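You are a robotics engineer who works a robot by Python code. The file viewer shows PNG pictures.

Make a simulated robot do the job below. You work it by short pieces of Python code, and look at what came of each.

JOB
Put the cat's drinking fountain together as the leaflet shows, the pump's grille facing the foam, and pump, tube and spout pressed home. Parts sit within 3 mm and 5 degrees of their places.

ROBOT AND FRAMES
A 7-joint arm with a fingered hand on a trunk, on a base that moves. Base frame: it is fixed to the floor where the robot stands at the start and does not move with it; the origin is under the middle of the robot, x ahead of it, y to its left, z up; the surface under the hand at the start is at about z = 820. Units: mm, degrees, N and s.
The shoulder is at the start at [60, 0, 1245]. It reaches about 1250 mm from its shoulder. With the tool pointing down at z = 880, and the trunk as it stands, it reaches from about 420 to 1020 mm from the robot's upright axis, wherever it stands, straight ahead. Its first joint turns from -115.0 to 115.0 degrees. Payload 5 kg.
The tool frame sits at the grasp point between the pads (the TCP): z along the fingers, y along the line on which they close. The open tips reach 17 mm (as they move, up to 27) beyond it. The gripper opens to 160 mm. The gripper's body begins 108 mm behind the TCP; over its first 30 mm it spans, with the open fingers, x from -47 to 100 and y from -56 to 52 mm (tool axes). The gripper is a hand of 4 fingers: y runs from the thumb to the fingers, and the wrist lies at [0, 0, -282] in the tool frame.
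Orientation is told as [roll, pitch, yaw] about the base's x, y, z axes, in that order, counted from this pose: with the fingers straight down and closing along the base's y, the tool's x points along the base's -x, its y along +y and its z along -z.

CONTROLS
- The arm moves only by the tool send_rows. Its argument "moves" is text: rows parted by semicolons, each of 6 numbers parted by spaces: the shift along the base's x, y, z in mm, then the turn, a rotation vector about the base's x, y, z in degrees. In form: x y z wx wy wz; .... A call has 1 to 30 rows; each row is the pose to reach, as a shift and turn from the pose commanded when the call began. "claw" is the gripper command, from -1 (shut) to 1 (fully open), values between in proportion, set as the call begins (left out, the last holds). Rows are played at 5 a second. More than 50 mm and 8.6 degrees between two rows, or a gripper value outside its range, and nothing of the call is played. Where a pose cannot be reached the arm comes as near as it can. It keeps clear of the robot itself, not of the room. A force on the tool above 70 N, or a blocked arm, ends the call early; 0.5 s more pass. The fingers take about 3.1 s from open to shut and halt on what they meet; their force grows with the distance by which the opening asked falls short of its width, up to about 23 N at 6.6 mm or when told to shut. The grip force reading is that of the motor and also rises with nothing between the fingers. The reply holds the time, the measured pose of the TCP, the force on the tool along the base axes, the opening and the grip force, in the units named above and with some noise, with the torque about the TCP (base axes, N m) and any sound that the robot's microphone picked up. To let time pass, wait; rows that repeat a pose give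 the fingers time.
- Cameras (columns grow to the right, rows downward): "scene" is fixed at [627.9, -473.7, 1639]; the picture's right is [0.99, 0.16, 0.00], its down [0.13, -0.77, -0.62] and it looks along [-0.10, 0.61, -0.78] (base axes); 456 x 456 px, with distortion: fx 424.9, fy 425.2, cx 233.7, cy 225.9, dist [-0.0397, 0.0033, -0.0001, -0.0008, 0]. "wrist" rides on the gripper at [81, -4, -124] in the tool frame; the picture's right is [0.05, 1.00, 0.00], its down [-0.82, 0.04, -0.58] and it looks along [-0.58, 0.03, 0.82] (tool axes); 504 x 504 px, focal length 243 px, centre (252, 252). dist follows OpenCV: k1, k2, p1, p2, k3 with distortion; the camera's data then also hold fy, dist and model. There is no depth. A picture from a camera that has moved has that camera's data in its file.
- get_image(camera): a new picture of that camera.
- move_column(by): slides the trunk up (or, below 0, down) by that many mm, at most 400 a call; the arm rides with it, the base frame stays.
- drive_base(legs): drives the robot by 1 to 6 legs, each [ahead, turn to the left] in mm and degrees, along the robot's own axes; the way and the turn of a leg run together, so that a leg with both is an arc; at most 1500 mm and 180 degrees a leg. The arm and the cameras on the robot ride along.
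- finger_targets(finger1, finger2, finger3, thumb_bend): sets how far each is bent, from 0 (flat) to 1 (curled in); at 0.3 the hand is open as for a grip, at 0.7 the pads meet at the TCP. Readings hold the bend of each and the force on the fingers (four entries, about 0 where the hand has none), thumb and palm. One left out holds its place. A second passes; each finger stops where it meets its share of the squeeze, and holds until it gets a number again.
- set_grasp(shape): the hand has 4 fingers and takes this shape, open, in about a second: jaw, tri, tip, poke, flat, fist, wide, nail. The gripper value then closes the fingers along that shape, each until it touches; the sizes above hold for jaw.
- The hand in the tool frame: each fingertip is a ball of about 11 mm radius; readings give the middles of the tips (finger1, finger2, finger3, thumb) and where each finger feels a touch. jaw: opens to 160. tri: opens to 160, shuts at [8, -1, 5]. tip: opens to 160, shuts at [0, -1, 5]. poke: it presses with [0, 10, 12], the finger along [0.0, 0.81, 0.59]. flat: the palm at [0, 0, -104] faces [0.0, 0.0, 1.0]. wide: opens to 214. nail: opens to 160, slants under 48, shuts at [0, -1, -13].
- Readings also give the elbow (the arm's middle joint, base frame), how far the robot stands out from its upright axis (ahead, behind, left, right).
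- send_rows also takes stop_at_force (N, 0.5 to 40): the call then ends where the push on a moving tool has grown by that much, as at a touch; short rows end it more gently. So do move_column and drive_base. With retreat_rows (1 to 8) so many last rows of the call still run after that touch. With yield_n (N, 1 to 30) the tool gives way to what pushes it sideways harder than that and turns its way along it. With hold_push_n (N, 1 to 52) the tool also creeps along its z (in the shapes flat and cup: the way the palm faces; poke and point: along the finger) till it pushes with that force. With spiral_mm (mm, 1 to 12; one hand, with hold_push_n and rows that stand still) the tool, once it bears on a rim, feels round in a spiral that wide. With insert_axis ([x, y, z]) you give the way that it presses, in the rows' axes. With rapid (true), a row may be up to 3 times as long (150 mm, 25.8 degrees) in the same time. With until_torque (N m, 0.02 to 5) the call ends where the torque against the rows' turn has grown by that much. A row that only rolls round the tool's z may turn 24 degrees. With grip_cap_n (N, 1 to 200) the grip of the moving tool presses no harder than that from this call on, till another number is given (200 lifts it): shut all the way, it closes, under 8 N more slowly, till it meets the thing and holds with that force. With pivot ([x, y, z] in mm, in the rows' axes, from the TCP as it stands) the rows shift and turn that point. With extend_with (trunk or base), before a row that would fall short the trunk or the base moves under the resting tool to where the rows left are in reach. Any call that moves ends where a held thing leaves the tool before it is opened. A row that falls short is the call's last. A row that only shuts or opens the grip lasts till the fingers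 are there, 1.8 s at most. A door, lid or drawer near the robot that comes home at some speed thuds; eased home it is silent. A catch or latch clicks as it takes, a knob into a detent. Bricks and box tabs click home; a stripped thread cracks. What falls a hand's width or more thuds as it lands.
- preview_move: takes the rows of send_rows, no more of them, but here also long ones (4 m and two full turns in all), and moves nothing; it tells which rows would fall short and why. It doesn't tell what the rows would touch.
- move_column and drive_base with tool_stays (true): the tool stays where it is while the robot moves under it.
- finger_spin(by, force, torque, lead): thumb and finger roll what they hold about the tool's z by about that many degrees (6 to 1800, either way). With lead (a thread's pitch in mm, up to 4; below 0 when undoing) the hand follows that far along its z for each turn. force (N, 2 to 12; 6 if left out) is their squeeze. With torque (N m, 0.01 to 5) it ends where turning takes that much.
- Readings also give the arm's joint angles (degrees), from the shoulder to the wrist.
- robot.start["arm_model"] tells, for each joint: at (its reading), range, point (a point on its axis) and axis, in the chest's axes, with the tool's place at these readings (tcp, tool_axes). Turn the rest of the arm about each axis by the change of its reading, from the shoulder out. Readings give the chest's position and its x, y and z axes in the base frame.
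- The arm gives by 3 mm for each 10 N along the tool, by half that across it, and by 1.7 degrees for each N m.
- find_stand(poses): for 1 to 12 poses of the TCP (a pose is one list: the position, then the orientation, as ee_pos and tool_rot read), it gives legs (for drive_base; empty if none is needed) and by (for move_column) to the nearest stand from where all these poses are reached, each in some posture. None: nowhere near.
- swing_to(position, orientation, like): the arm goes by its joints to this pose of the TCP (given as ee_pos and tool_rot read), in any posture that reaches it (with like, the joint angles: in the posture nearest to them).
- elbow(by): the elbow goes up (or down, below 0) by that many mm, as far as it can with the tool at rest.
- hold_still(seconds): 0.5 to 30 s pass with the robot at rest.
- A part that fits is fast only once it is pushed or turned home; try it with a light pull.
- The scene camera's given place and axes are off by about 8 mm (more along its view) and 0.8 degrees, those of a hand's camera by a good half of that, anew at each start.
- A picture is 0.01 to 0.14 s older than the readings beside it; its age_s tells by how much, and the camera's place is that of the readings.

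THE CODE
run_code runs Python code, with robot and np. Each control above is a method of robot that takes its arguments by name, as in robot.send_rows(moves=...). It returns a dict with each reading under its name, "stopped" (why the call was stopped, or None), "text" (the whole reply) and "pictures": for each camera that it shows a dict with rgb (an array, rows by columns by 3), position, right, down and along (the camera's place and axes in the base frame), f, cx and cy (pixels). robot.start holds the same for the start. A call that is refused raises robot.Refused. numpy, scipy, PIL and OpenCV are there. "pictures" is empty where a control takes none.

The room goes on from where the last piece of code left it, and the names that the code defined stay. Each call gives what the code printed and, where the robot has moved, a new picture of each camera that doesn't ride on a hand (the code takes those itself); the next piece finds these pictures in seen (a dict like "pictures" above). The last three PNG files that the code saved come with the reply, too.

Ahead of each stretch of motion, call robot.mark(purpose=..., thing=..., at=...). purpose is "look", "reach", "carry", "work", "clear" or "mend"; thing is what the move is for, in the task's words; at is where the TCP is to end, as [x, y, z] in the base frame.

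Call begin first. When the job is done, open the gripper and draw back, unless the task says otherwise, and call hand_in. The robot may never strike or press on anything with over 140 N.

Request:
begin()

```text
The code runs in /workdir/runs/start0.
time_s: 0.0
ee_pos: [597.0, 415.2, 1137.4]
tool_rot: [0.1, 0.0, 0.0]
wrist_force: [1.4, -0.1, 0.3]
ft_torque: [0.02, 0.0, -0.01]
opening: 159.8
gripper_force: 0.1
shape: jaw
bend: [0.3, 0.3, 0.3, 0.3]
finger forces: [0.0, 0.0, 0.0, 0.0, 0.0, 0.0]
fingertips: [[29.5, 89.9, 7.0], [0.4, 90.8, 7.0], [-29.9, 90.2, 7.1], [0.0, -91.6, 3.2]]
joint angles: [-16.0, 32.3, 29.7, 97.2, -18.8, 55.5, -37.3]
elbow: [342.0, 103.8, 1647.1]
trunk travel left (down, up): [-600.0, 390.0]
robot x, y, heading: [0.8, 4.6, -0.1]
stands out: [662.0, 310.0, 517.0, 350.0]
chest position: [-0.1, -0.6, 1245.0]
chest axes: [[1.0, 0.0, -0.0001], [0.0, 1.0, -0.0002], [0.0001, 0.0002, 1.0]]
at 0 s; pictures: scene
```

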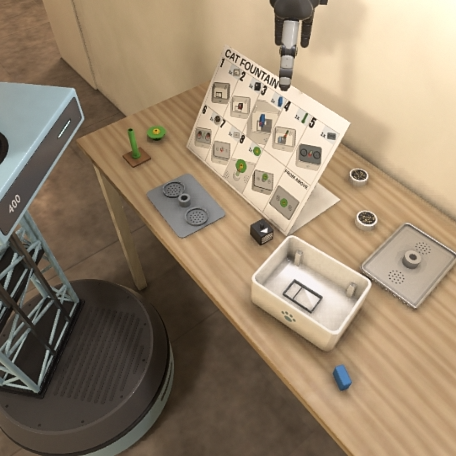

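```python
import numpy as np, cv2, json
from PIL import Image
print(robot.start.keys())
for k,v in robot.start.items():
    if k not in ('pictures',): print(k, v)
s=robot.get_image(camera='scene'); w=robot.get_image(camera='wrist')
for r in (s,w):
    for c,p in r['pictures'].items():
        print(c,{k:v for k,v in p.items() if k!='rgb'})
S0=s['pictures']['scene']; W0=w['pictures']['wrist']
Image.fromarray(S0['rgb']).resize((1368,1368),Image.LANCZOS).save('s0.png')
Image.fromarray(W0['rgb']).resize((1008,1008),Image.LANCZOS).save('w0.png')
```

```text
dict_keys(['stopped', 'text', 'time_s', 'ee_pos', 'tool_rot', 'wrist_force', 'ft_torque', 'opening', 'gripper_force', 'shape', 'bend', 'finger forces', 'fingertips', 'joint angles', 'elbow', 'trunk travel left (down, up)', 'robot x, y, heading', 'stands out', 'chest position', 'chest axes', 'pictures', 'arm_model'])
stopped None
text time_s: 0.0
ee_pos: [597.0, 415.2, 1137.4]
tool_rot: [0.1, 0.0, 0.0]
wrist_force: [1.4, -0.1, 0.3]
ft_torque: [0.02, 0.0, -0.01]
opening: 159.8
gripper_force: 0.1
shape: jaw
bend: [0.3, 0.3, 0.3, 0.3]
finger forces: [0.0, 0.0, 0.0, 0.0, 0.0, 0.0]
fingertips: [[29.5, 89.9, 7.0], [0.4, 90.8, 7.0], [-29.9, 90.2, 7.1], [0.0, -91.6, 3.2]]
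joint angles: [-16.0, 32.3, 29.7, 97.2, -18.8, 55.5, -37.3]
elbow: [342.0, 103.8, 1647.1]
trunk travel left (down, up): [-600.0, 390.0]
robot x, y, heading: [0.8, 4.6, -0.1]
stands out: [662.0, 310.0, 517.0, 350.0]
chest position: [-0.1, -0.6, 1245.0]
chest axes: [[1.0, 0.0, -0.0001], [0.0, 1.0, -0.0002], [0.0001, 0.0002, 1.0]]
time_s 0.0
ee_pos [597.0, 415.2, 1137.4]
tool_rot [0.1, 0.0, 0.0]
wrist_force [1.4, -0.1, 0.3]
ft_torque [0.02, 0.0, -0.01]
opening 159.8
gripper_force 0.1
shape jaw
bend [0.3, 0.3, 0.3, 0.3]
finger forces [0.0, 0.0, 0.0, 0.0, 0.0, 0.0]
fingertips [[29.5, 89.9, 7.0], [0.4, 90.8, 7.0], [-29.9, 90.2, 7.1], [0.0, -91.6, 3.2]]
joint angles [-16.0, 32.3, 29.7, 97.2, -18.8, 55.5, -37.3]
elbow [342.0, 103.8, 1647.1]
trunk travel left (down, up) [-600.0, 390.0]
robot x, y, heading [0.8, 4.6, -0.1]
stands out [662.0, 310.0, 517.0, 350.0]
chest position [-0.1, -0.6, 1245.0]
chest axes [[1.0, 0.0, -0.0001], [0.0, 1.0, -0.0002], [0.0001, 0.0002, 1.0]]
arm_model {'at': [-16.01, 32.33, 29.73, 97.19, -18.78, 55.49, -37.32], 'range': [[-112.0, 112.0], [-18.0, 155.0], [-147.0, 147.0], [2.0, 147.0], [-164.0, 164.0], [-115.0, 115.0], [-172.0, 172.0]], 'point': [[59.9, -0.2, -99.9], [59.9, -0.3, 0.1], [136.9, 21.8, 126.6], [341.0, 102.6, 401.9], [439.8, 209.3, 352.1], [596.4, 414.6, 174.6], [596.4, 414.6, 104.6]], 'axis': [[0.0001, 0.0002, -1.0], [-0.2758, 0.9612, 0.0002], [0.5139, 0.1473, 0.8451], [-0.6423, 0.719, 0.2653], [0.4997, 0.6554, -0.5664], [-0.7952, 0.6063, -0.0001], [0.0002, 0.0002, -1.0]], 'slides': [False, False, False, False, False, False, False], 'tcp': [596.5, 414.7, -107.1], 'tool_axes': [[-1.0, 0.0, -0.0002], [0.0, 1.0, 0.0002], [0.0002, 0.0002, -1.0]]}
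scene {'position': array([ 627.9, -473.7, 1639. ]), 'right': array([0.987 , 0.1605, 0.    ]), 'down': array([ 0.1257, -0.7732, -0.6215]), 'along': array([-0.0998,  0.6135, -0.7834]), 'f': 424.9, 'cx': 233.7, 'cy': 225.9, 'fy': 425.2, 'dist': array([-0.0397,  0.0033, -0.0001, -0.0008,  0.    ]), 'model': 'radial', 'age_s': 0.091}
wrist {'position': array([ 515.1,  411.6, 1262.3]), 'right': array([-5.090e-02,  9.987e-01, -2.000e-04]), 'down': array([0.8159, 0.0417, 0.5768]), 'along': array([ 0.5761,  0.0292, -0.8169]), 'f': 242.9, 'cx': 252.0, 'cy': 252.0, 'age_s': 0.033}
at 0 s; pictures: s0.png, w0.png
```

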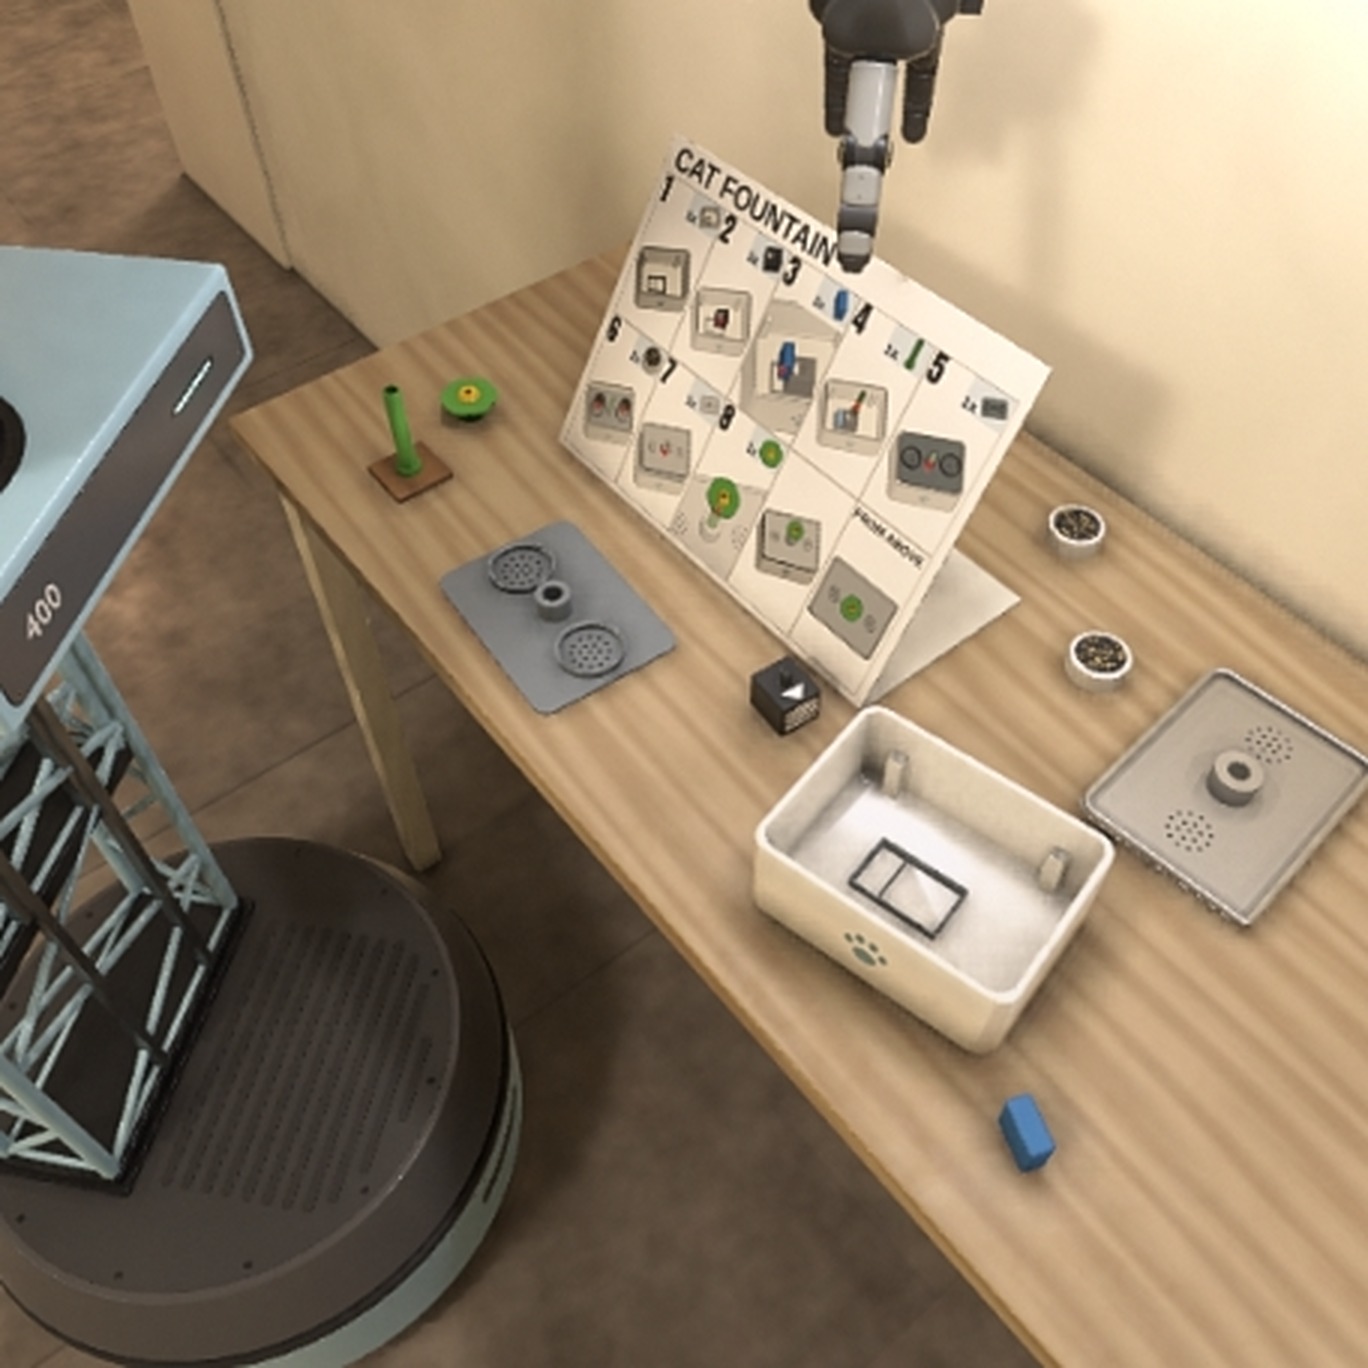

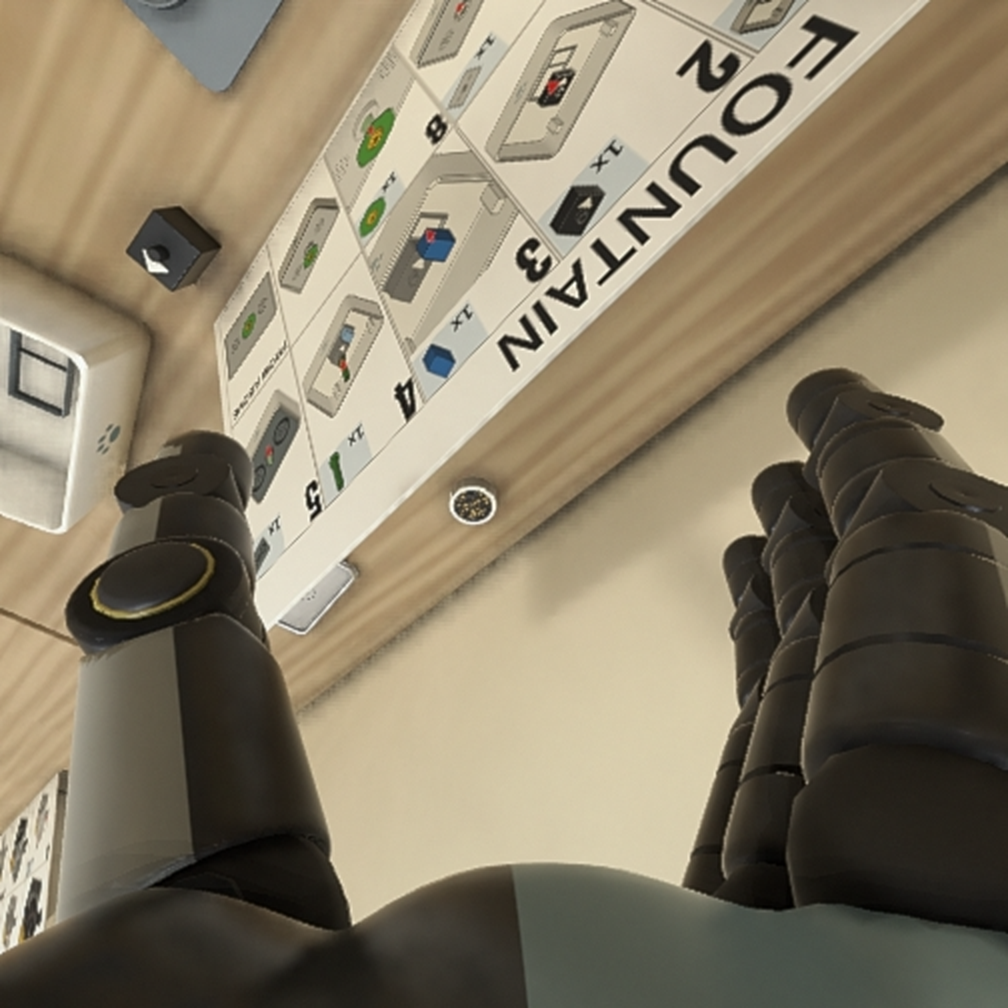

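```python
def grab(cam,n=6):
    ps=[robot.get_image(camera=cam)['pictures'][cam] for _ in range(n)]
    p=dict(ps[-1]); p['rgb']=np.mean([q['rgb'].astype(np.float32) for q in ps],0)
    for k in ('position','right','down','along'):
        p[k]=np.mean([q[k] for q in ps],0)
    return p
def u8(a): return np.clip(a,0,255).astype(np.uint8)
def crop(p,x0,y0,x1,y1,sc,name,grid=0,rot=False,gamma=1.0):
    im=p['rgb'] if isinstance(p,dict) else p
    im=255*(np.clip(im,0,255)/255.)**gamma
    M=np.array([[sc,0,-x0*sc+ (sc-1)/2],[0,sc,-y0*sc+(sc-1)/2]],float)
    o=cv2.warpAffine(im.astype(np.float32),M,(int((x1-x0)*sc),int((y1-y0)*sc)),flags=cv2.INTER_CUBIC)
    o=u8(o).copy()
    if grid:
        for x in range(int(np.ceil(x0/grid)*grid),x1,grid):
            X=int((x-x0)*sc+(sc-1)/2); cv2.line(o,(X,0),(X,8),(255,0,0),1); cv2.putText(o,str(x),(X-10,20),0,0.38,(255,0,0),1)
            for y in range(int(np.ceil(y0/grid)*grid),y1,grid):
                Y=int((y-y0)*sc+(sc-1)/2); cv2.circle(o,(X,Y),1,(255,0,0),-1)
        for y in range(int(np.ceil(y0/grid)*grid),y1,grid):
            Y=int((y-y0)*sc+(sc-1)/2); cv2.line(o,(0,Y),(8,Y),(255,0,0),1); cv2.putText(o,str(y),(10,Y+4),0,0.38,(255,0,0),1)
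    if rot: o=o[::-1,::-1]
    if name: Image.fromarray(np.ascontiguousarray(o)).save(name)
    return o
S0=grab('scene',10); W0=grab('wrist',10)
src=np.float32([[676,136],[1051,370],[861,706],[559,440]])/3-0.33
dst=np.float32([[0,0],[1500,0],[1500,1000],[0,1000]])
H=cv2.getPerspectiveTransform(src,dst)
Image.fromarray(u8(cv2.warpPerspective(S0['rgb'],H,(1500,1000),flags=cv2.INTER_CUBIC))).save('a.png')
crop(W0,100,0,400,320,4.5,'b.png',rot=True)
crop(S0,240,200,456,400,6,'c.png',grid=10)
```

```text
at 0 s; pictures: a.png, b.png, c.png
```

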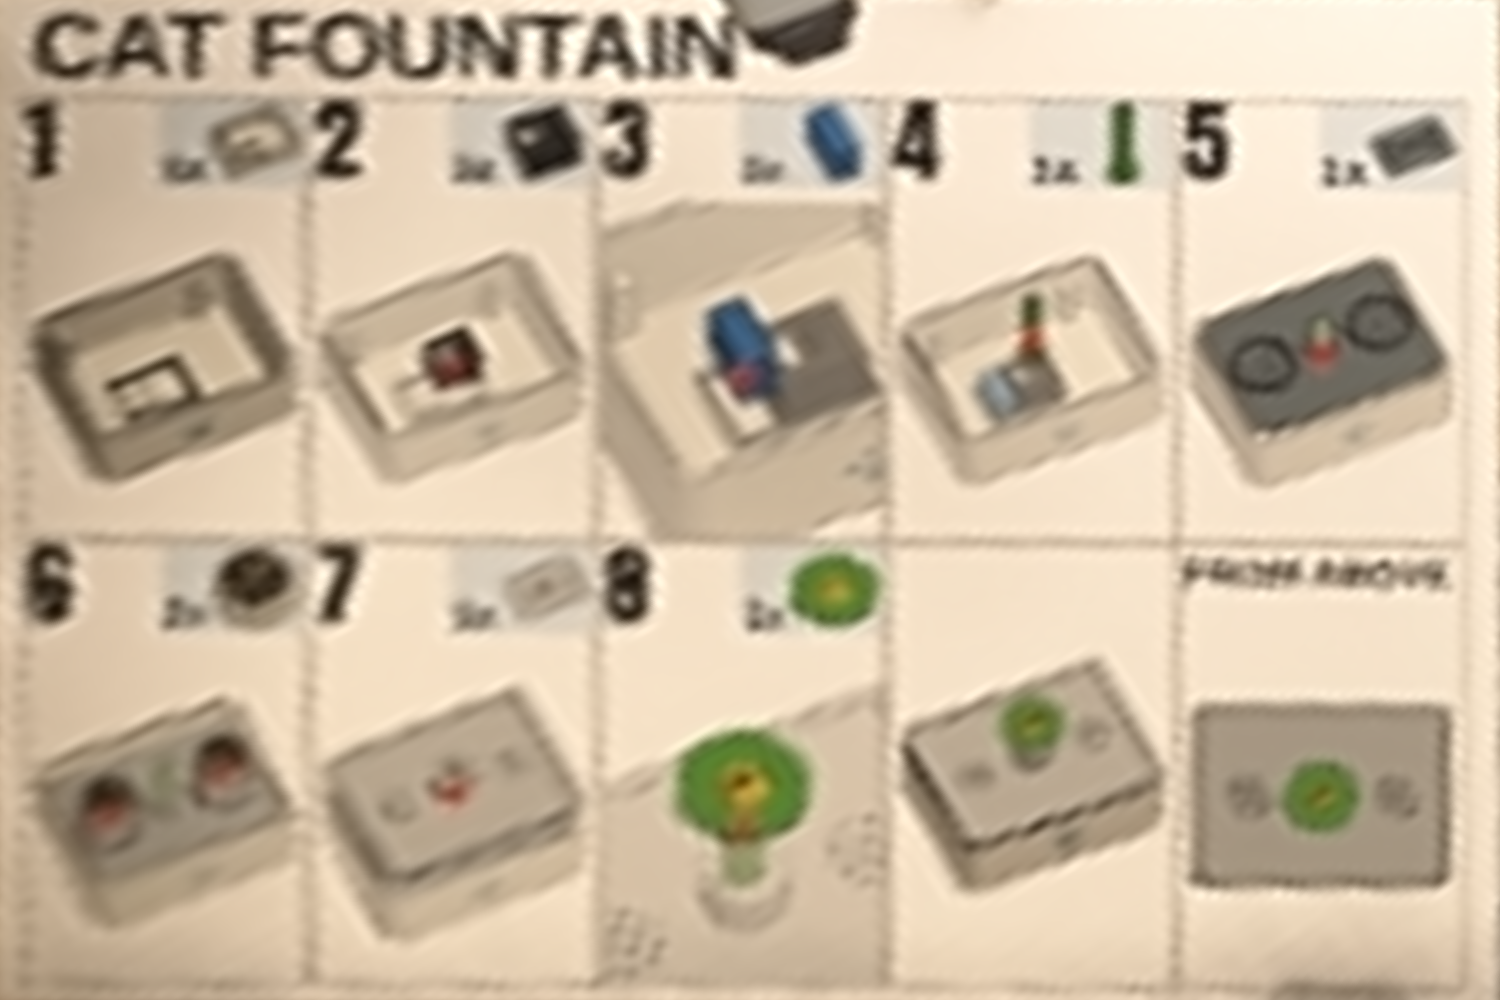

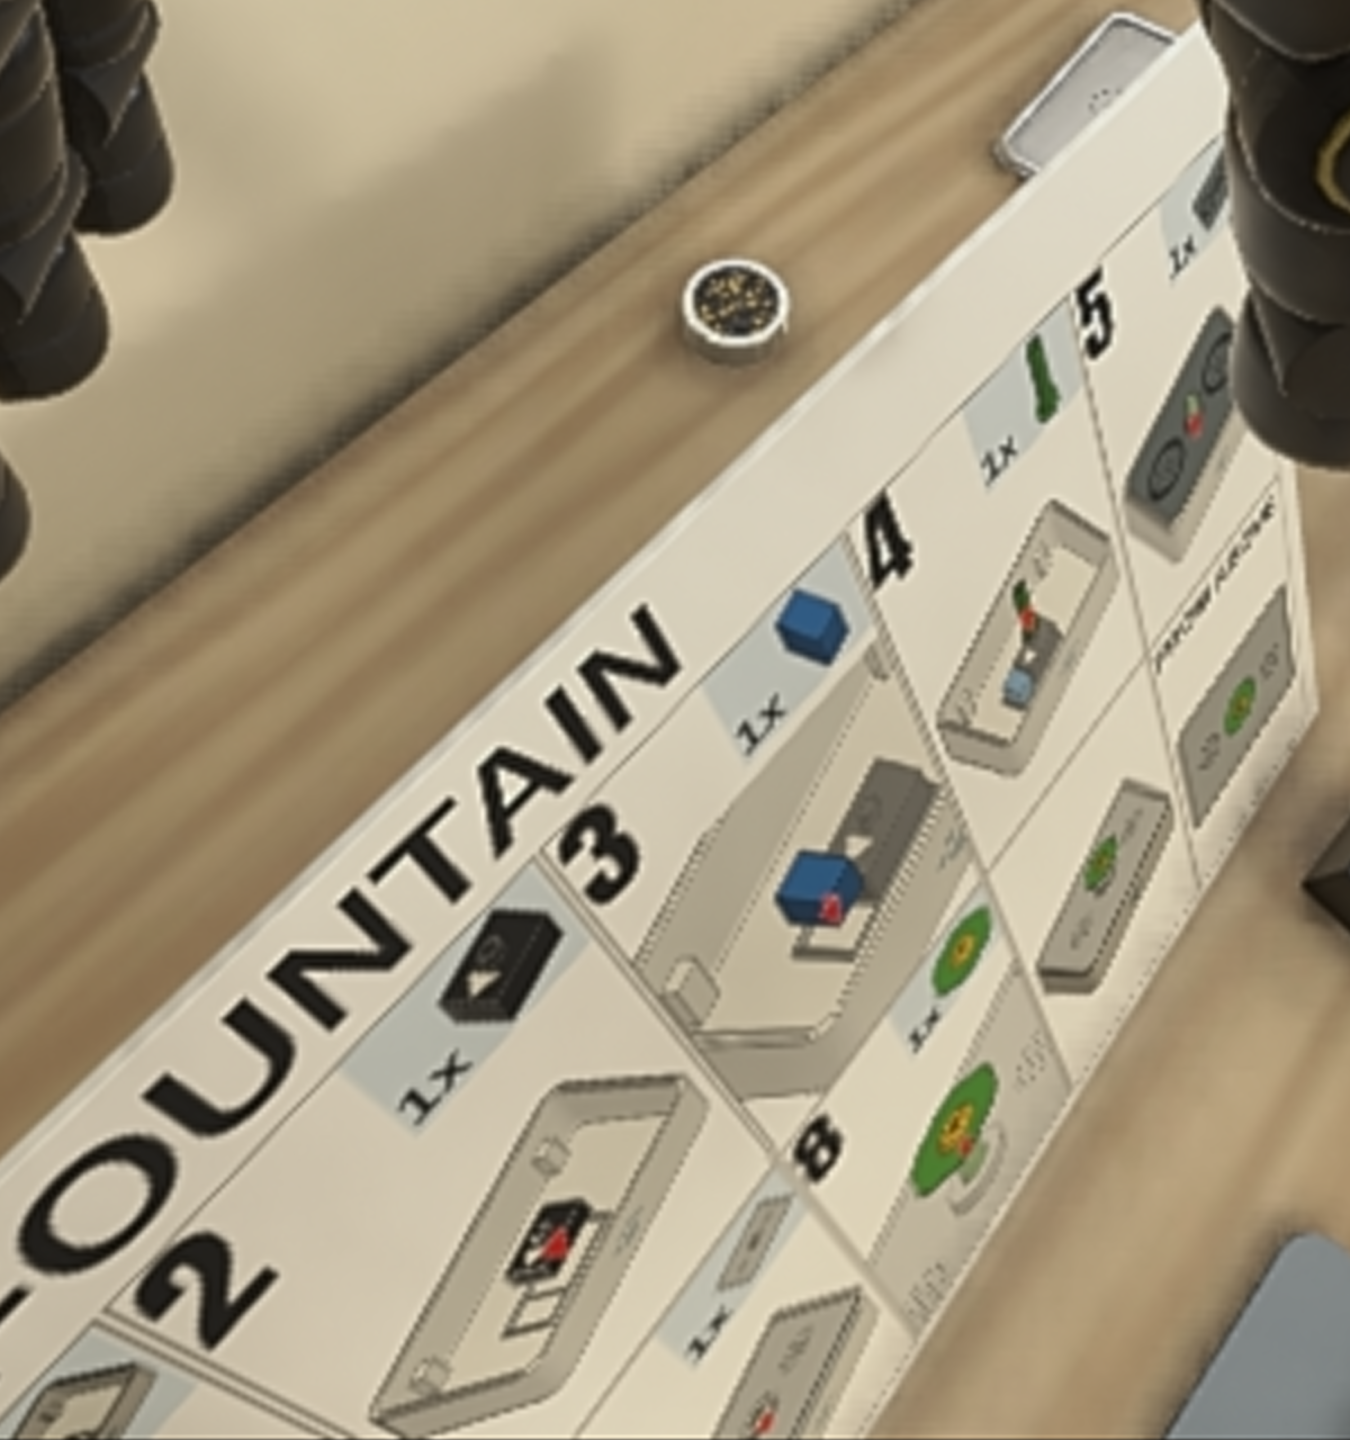

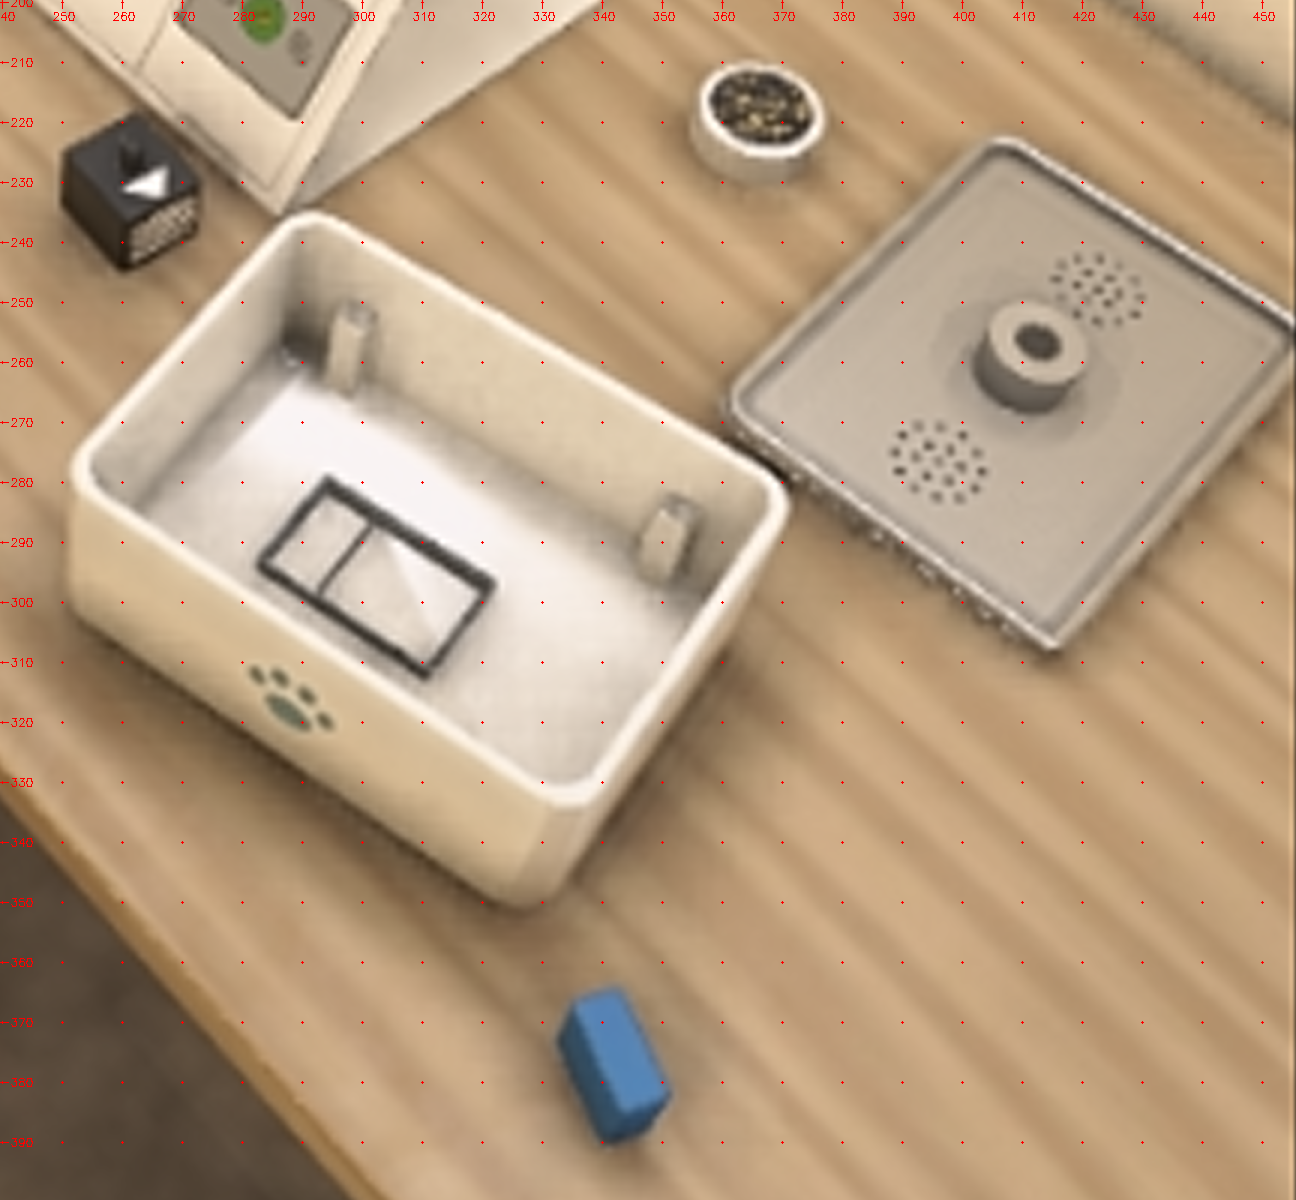

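```python
from scipy.spatial.transform import Rotation as Rot
from scipy.optimize import least_squares
def Kd(p):
    K=np.array([[p['f'],0,p['cx']],[0,p.get('fy',p['f']),p['cy']],[0,0,1.]])
    d=np.array(p.get('dist',np.zeros(5)),float)
    return K,d
def Rc(p):
    R=np.stack([p['right'],p['down'],p['along']],1)
    u,_,vt=np.linalg.svd(R); return u@vt
def ray(p,uv):
    K,d=Kd(p); uv=np.array(uv,float).reshape(-1,1,2)
    n=cv2.undistortPoints(uv,K,d).reshape(-1,2)
    v=np.c_[n,np.ones(len(n))]@Rc(p).T
    return v/np.linalg.norm(v,axis=1)[:,None]
def onz(p,uv,z):
    v=ray(p,uv); t=(z-p['position'][2])/v[:,2]
    o=p['position']+v*t[:,None]
    return o[0] if np.ndim(uv)==1 else o
def proj(p,X):
    K,d=Kd(p); X=np.array(X,float); one=X.ndim==1
    c=(X.reshape(-1,3)-p['position'])@Rc(p)
    x=c[:,0]/c[:,2]; y=c[:,1]/c[:,2]; r2=x*x+y*y
    k=1+d[0]*r2+d[1]*r2**2+d[4]*r2**3
    xd=x*k+2*d[2]*x*y+d[3]*(r2+2*x*x); yd=y*k+d[2]*(r2+2*y*y)+2*d[3]*x*y
    o=np.c_[K[0,0]*xd+K[0,2],K[1,1]*yd+K[1,2]]
    return o[0] if one else o
def tri(obs):
    A=np.zeros((3,3)); b=np.zeros(3)
    for p,uv in obs:
        v=ray(p,uv)[0]; M=np.eye(3)-np.outer(v,v); A+=M; b+=M@p['position']
    X=np.linalg.solve(A,b)
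    return X,[np.round(proj(p,X)-np.array(uv),1) for p,uv in obs]
def ortho(p,x0,x1,y0,y1,z,sc,name=None,grid=50,gamma=1.0):
    xs=x0+np.arange(int((x1-x0)*sc))/sc; ys=y1-np.arange(int((y1-y0)*sc))/sc
    XX,YY=np.meshgrid(xs,ys)
    P=np.c_[XX.ravel(),YY.ravel(),np.full(XX.size,z)]
    uv=proj(p,P).astype(np.float32)
    uv[((P-p['position'])@p['along'])<1]=-100
    im=255*(np.clip(p['rgb'],0,255)/255.)**gamma
    o=u8(cv2.remap(im.astype(np.float32),uv[:,0].reshape(XX.shape),uv[:,1].reshape(XX.shape),cv2.INTER_CUBIC)).copy()
    if grid:
        for x in np.arange(np.ceil(x0/grid)*grid,x1,grid):
            X=int(round((x-x0)*sc)); cv2.putText(o,str(int(x)),(X-12,12),0,0.4,(255,0,0),1)
            for y in np.arange(np.ceil(y0/grid)*grid,y1,grid):
                Y=int(round((y1-y)*sc)); cv2.drawMarker(o,(X,Y),(255,0,0),cv2.MARKER_CROSS,5,1)
        for y in np.arange(np.ceil(y0/grid)*grid,y1,grid):
            Y=int(round((y1-y)*sc)); cv2.putText(o,str(int(y)),(2,Y+4),0,0.4,(255,0,0),1)
    if name: Image.fromarray(o).save(name)
    return o
np.set_printoptions(precision=1,suppress=True,linewidth=160)
ortho(S0,100,1150,-350,700,820,1.3,'a.png')
crop(S0,110,110,240,245,10,'b.png',grid=10)
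crop(W0,0,0,150,280,5,'c.png',grid=10)
```

```text
at 0 s; pictures: a.png, b.png, c.png
```

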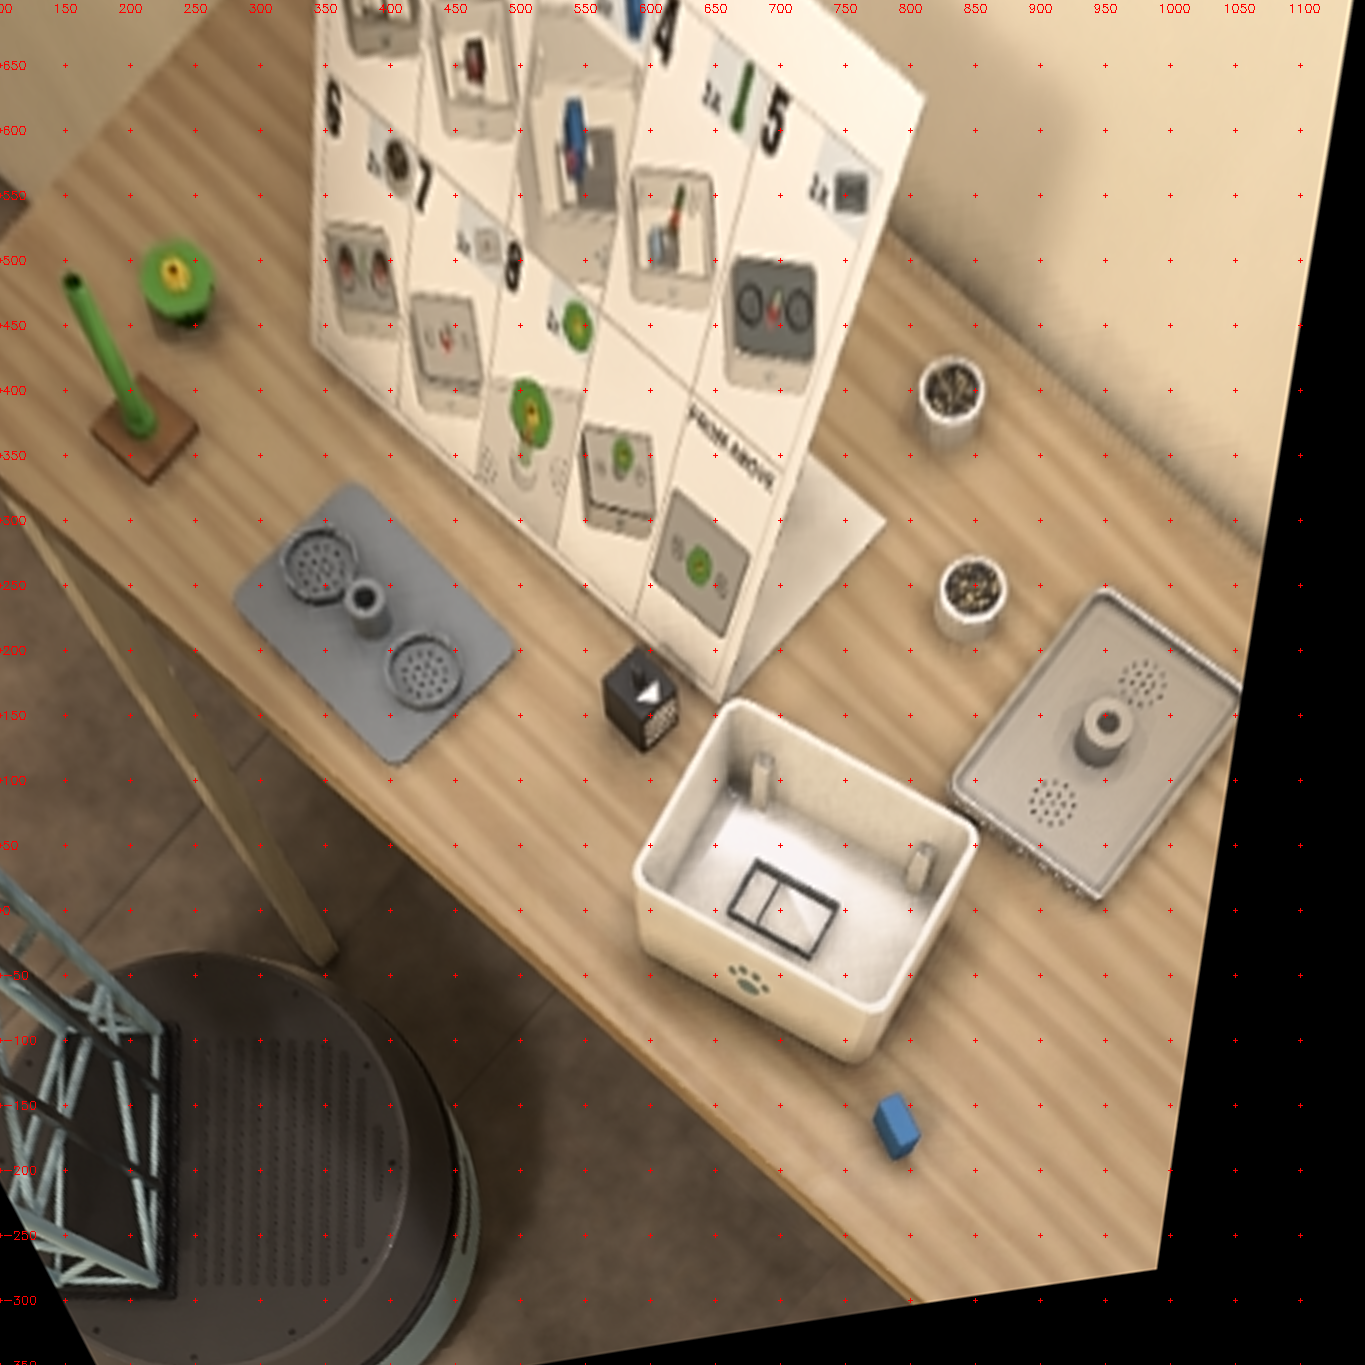

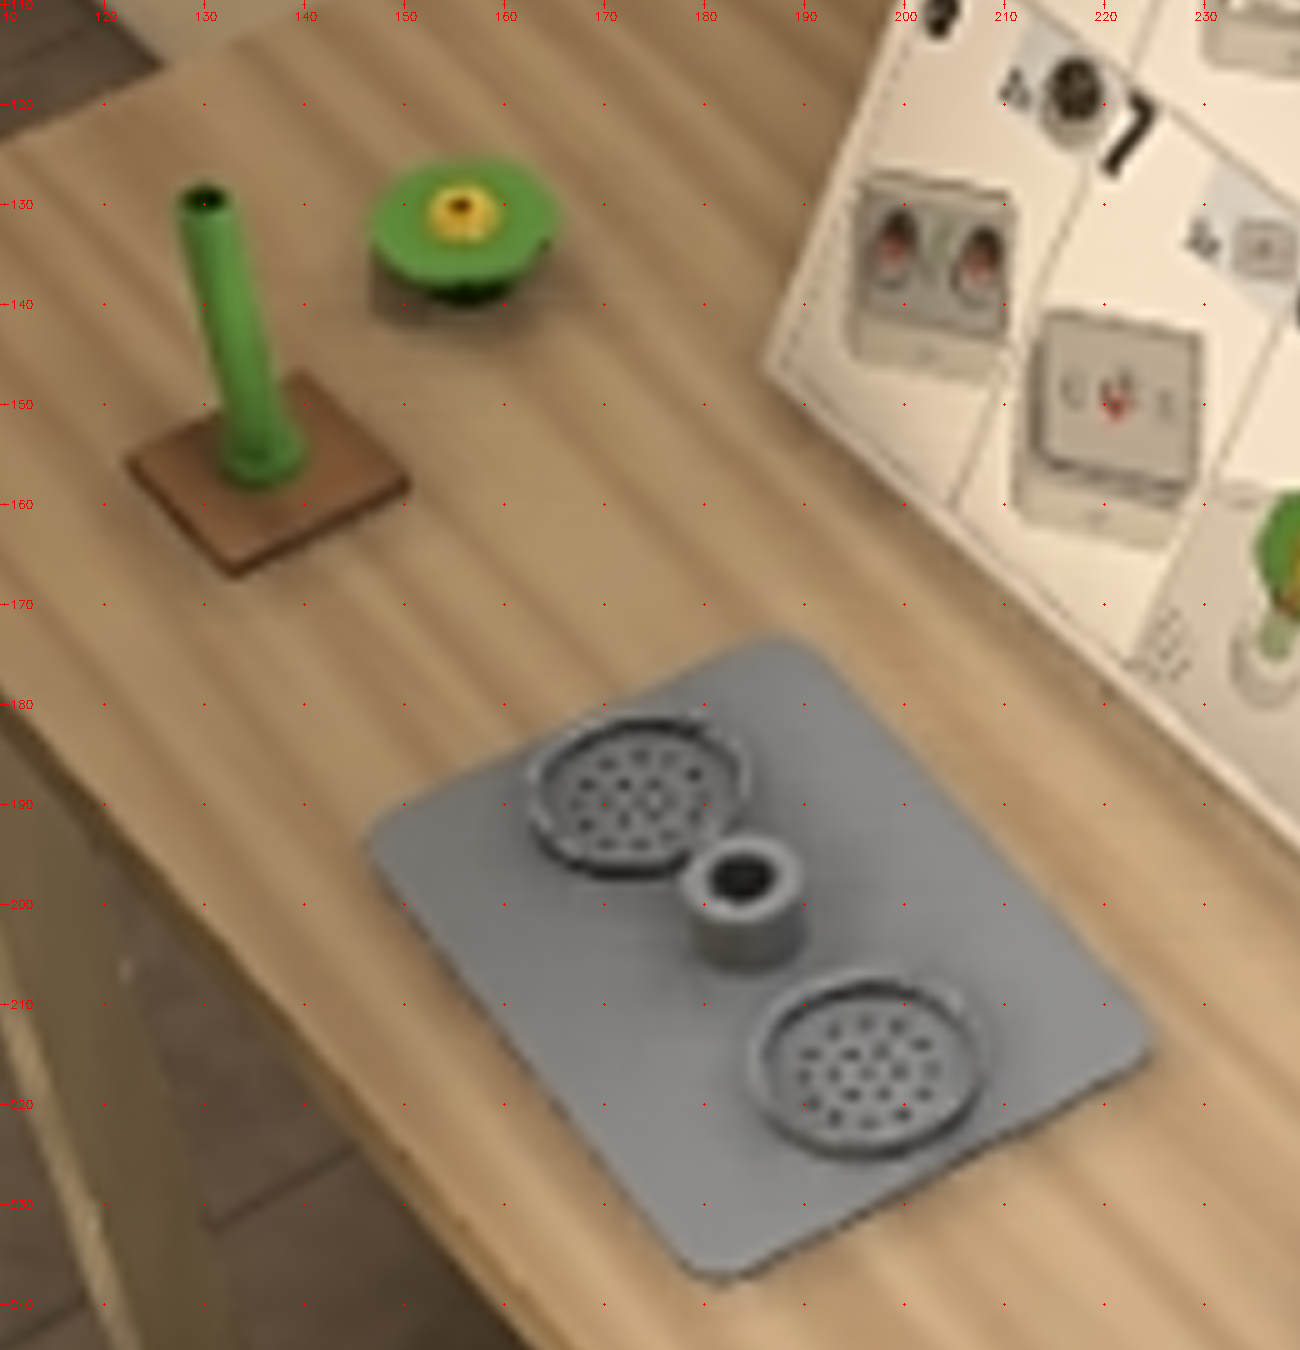

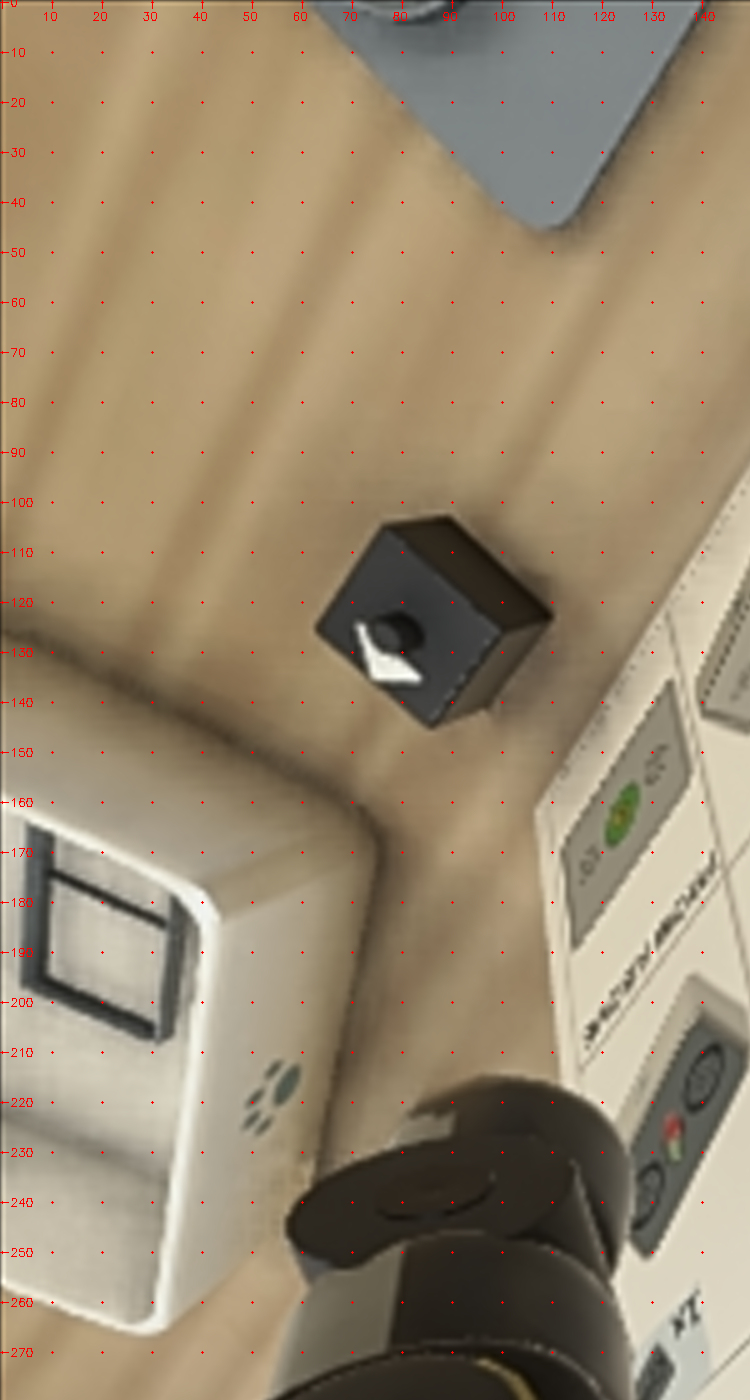

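```python
crop(S0,242,212,282,252,24,'a.png',grid=5,gamma=0.6)
crop(W0,55,95,115,155,16,'b.png',grid=5,gamma=0.6)
prs={'p1':((250,225.5),(76.5,104.5)),'p2':((260.5,237.5),(63,125)),'p3':((273,230.5),(86,145)),'p4':((262,218.7),(100,126)),
'leaf':((286.5,235.5),(106.5,161)),'traycorner':((225,214.5),(108.5,45.5)),'filt':((359,174.5),(236.3,252.3)),'frame':((322,297),(32.5,207.5)),'frame2':((311,312.5),(5,196.5))}
for k,(a,b) in prs.items():
    print(k,tri([(S0,a),(W0,b)]))
# leaflet
for uv in [(186,146.5),(286.5,235.5)]: print(onz(S0,uv,820))
crop(W0,0,370,60,490,8,'c.png',grid=0,rot=True)
```

```text
p1 (array([561. , 155.2, 844.7]), [array([-1.7, -0. ]), array([1.3, 3.1])])
p2 (array([590. , 124. , 843.9]), [array([-1.8,  0. ]), array([1.3, 3. ])])
p3 (array([617.1, 149.4, 843.7]), [array([-1.6,  0.1]), array([1. , 2.5])])
p4 (array([587.5, 180.8, 844.4]), [array([-1.4,  0.1]), array([0.9, 2.4])])
leaf (array([649.8, 159.8, 816.8]), [array([-2. ,  0.3]), array([1.1, 2.9])])
traycorner (array([489.9, 206.8, 812.1]), [array([-1.9, -0.3]), array([1.4, 4.5])])
filt (array([829.9, 393.4, 823.7]), [array([-0.8,  0.5]), array([0.3, 1.1])])
frame (array([740.8,  -2.7, 828.6]), [array([-1.5,  0.3]), array([0.8, 1.7])])
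frame2 (array([719.6, -43.3, 829.1]), [array([-1.3,  0.2]), array([0.8, 1.5])])
[340.3 434.8 820. ]
[654.4 158.9 820. ]
at 0 s; pictures: a.png, b.png, c.png
```

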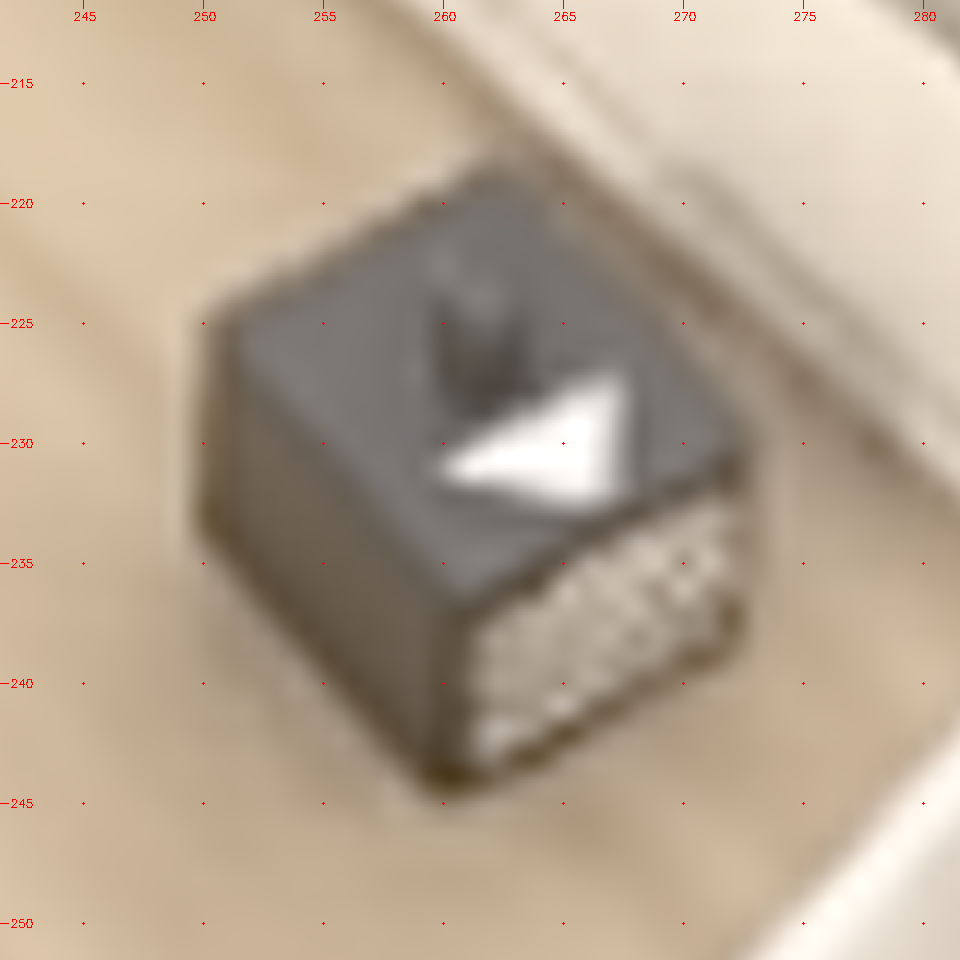

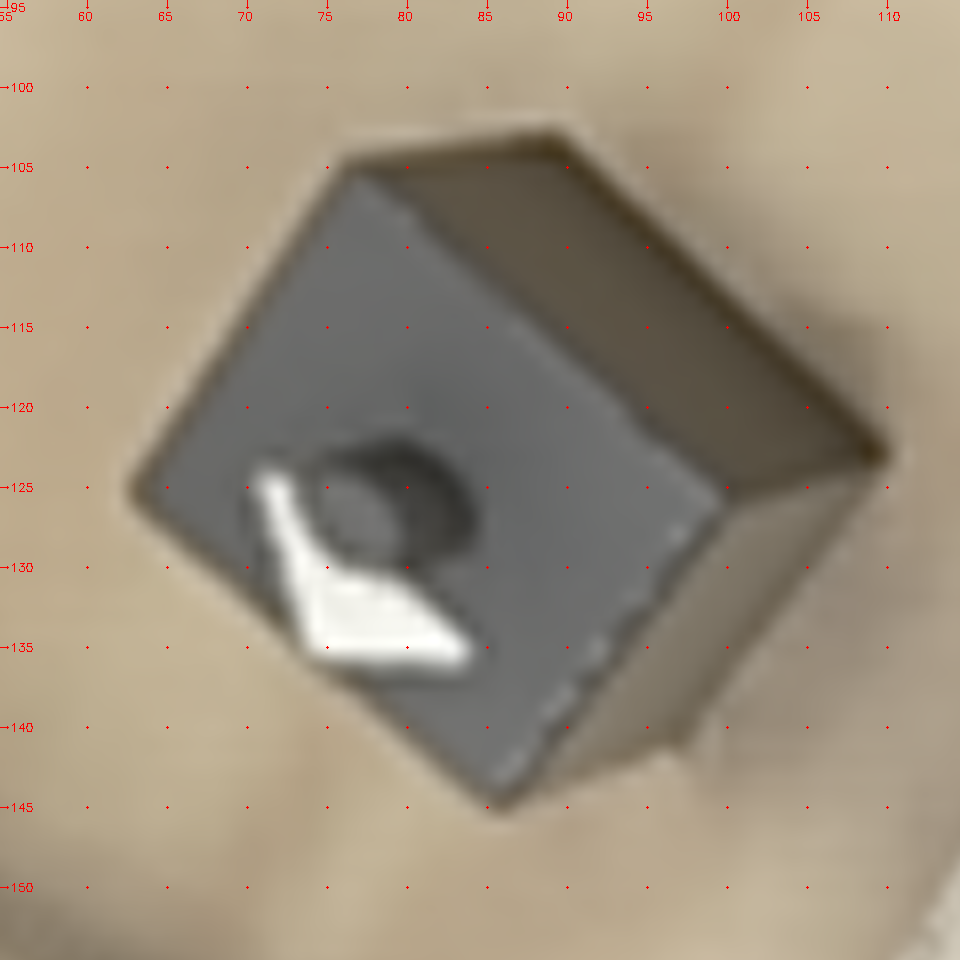

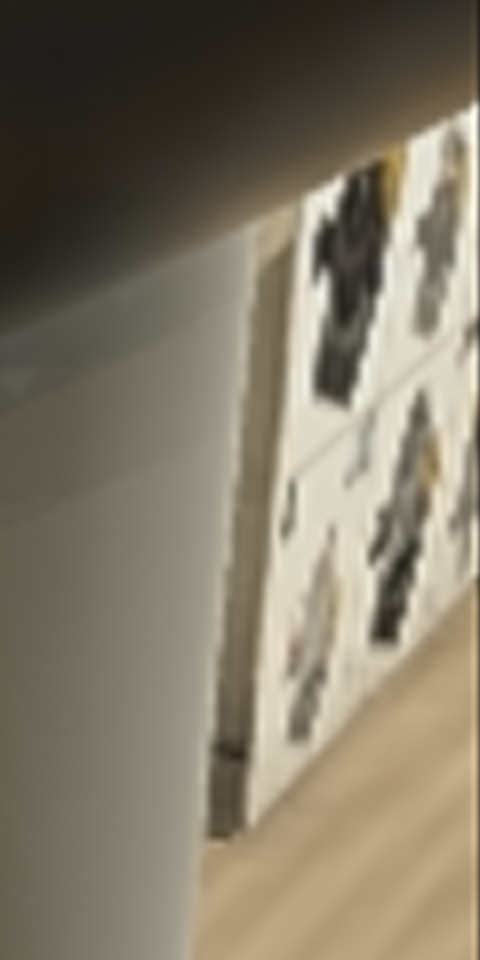

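```python
A=onz(S0,(186,146.5),820); B=onz(S0,(286.5,235.5),820)
d=(B-A)/np.linalg.norm(B-A); nL=np.array([-d[1],d[0],0])
for P,uv in((A,(225,45.3)),(B,(350,123))):
    f=lambda q: proj(S0,P+nL*q[0]+np.array([0,0,q[1]]))-np.array(uv)
    q=least_squares(f,[100,250]); print(q.x,q.fun,P+nL*q.x[0]+np.array([0,0,q.x[1]]))
print(nL)
r=robot.get_image(camera='wrist'); print(r.keys()); print(r['text'])
# basin
def vert(p,uvb,uvt,zb=820):
    P=onz(p,uvb,zb); q=least_squares(lambda h: proj(p,P+np.array([0,0,h[0]]))-np.array(uvt),[50]); return P,q.x,q.fun
print('basin',vert(S0,(327,351.5),(335,333.5)))
print('tube',vert(S0,(135.7,155.5),(130.2,129.5),825))
print('pump',vert(S0,(260.3,244.8),(260.8,237)))
print('foam',vert(S0,(341.5,390.5),(344,385)))
print('traycollar',vert(S0,(184.3,203),(183.7,197.5),823))
print('lidcollar',vert(S0,(411,262.5),(412.5,256.7),823))
poses=[[589,152,850,0,0,43],[712,-15,850,0,0,-121],[790,-170,850,0,0,-60],[208,372,900,0,0,60],[243,465,850,0,0,60],[388,220,850,0,0,45],[830,385,840,0,0,30],[945,128,850,0,0,-35],[712,-15,980,0,0,0]]
try:
    r=robot.find_stand(poses=poses); print(r)
except Exception as e: print(e)
```

```text
[150.  257.3] [-0. -0.] [ 439.3  547.5 1077.3]
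[148.3 263. ] [-0.  0.] [ 752.3  270.4 1083. ]
[0.7 0.8 0. ]
dict_keys(['stopped', 'text', 'taken', 'pictures'])
taken
basin (array([ 759.6, -119.1,  820. ]), array([85.4]), array([0.1, 0. ]))
tube (array([210.4, 369.7, 825. ]), array([91.6]), array([-0.6,  0.2]))
pump (array([595.2, 121.2, 820. ]), array([30.8]), array([0.2, 0. ]))
foam (array([ 789.3, -192.3,  820. ]), array([29.5]), array([0.7, 0.5]))
traycollar (array([387. , 218.9, 823. ]), array([20.8]), array([-0.1,  0. ]))
lidcollar (array([946. , 124.6, 823. ]), array([20.4]), array([1.4, 0.8]))
{'stopped': None, 'text': 'legs: [[0.0, -26.6], [167.7, 0.0], [0.0, 26.6]]\nby: 0.0', 'legs': [[0.0, -26.6], [167.7, 0.0], [0.0, 26.6]], 'by': 0.0, 'pictures': {}}
at 0 s; pictures: scene
```

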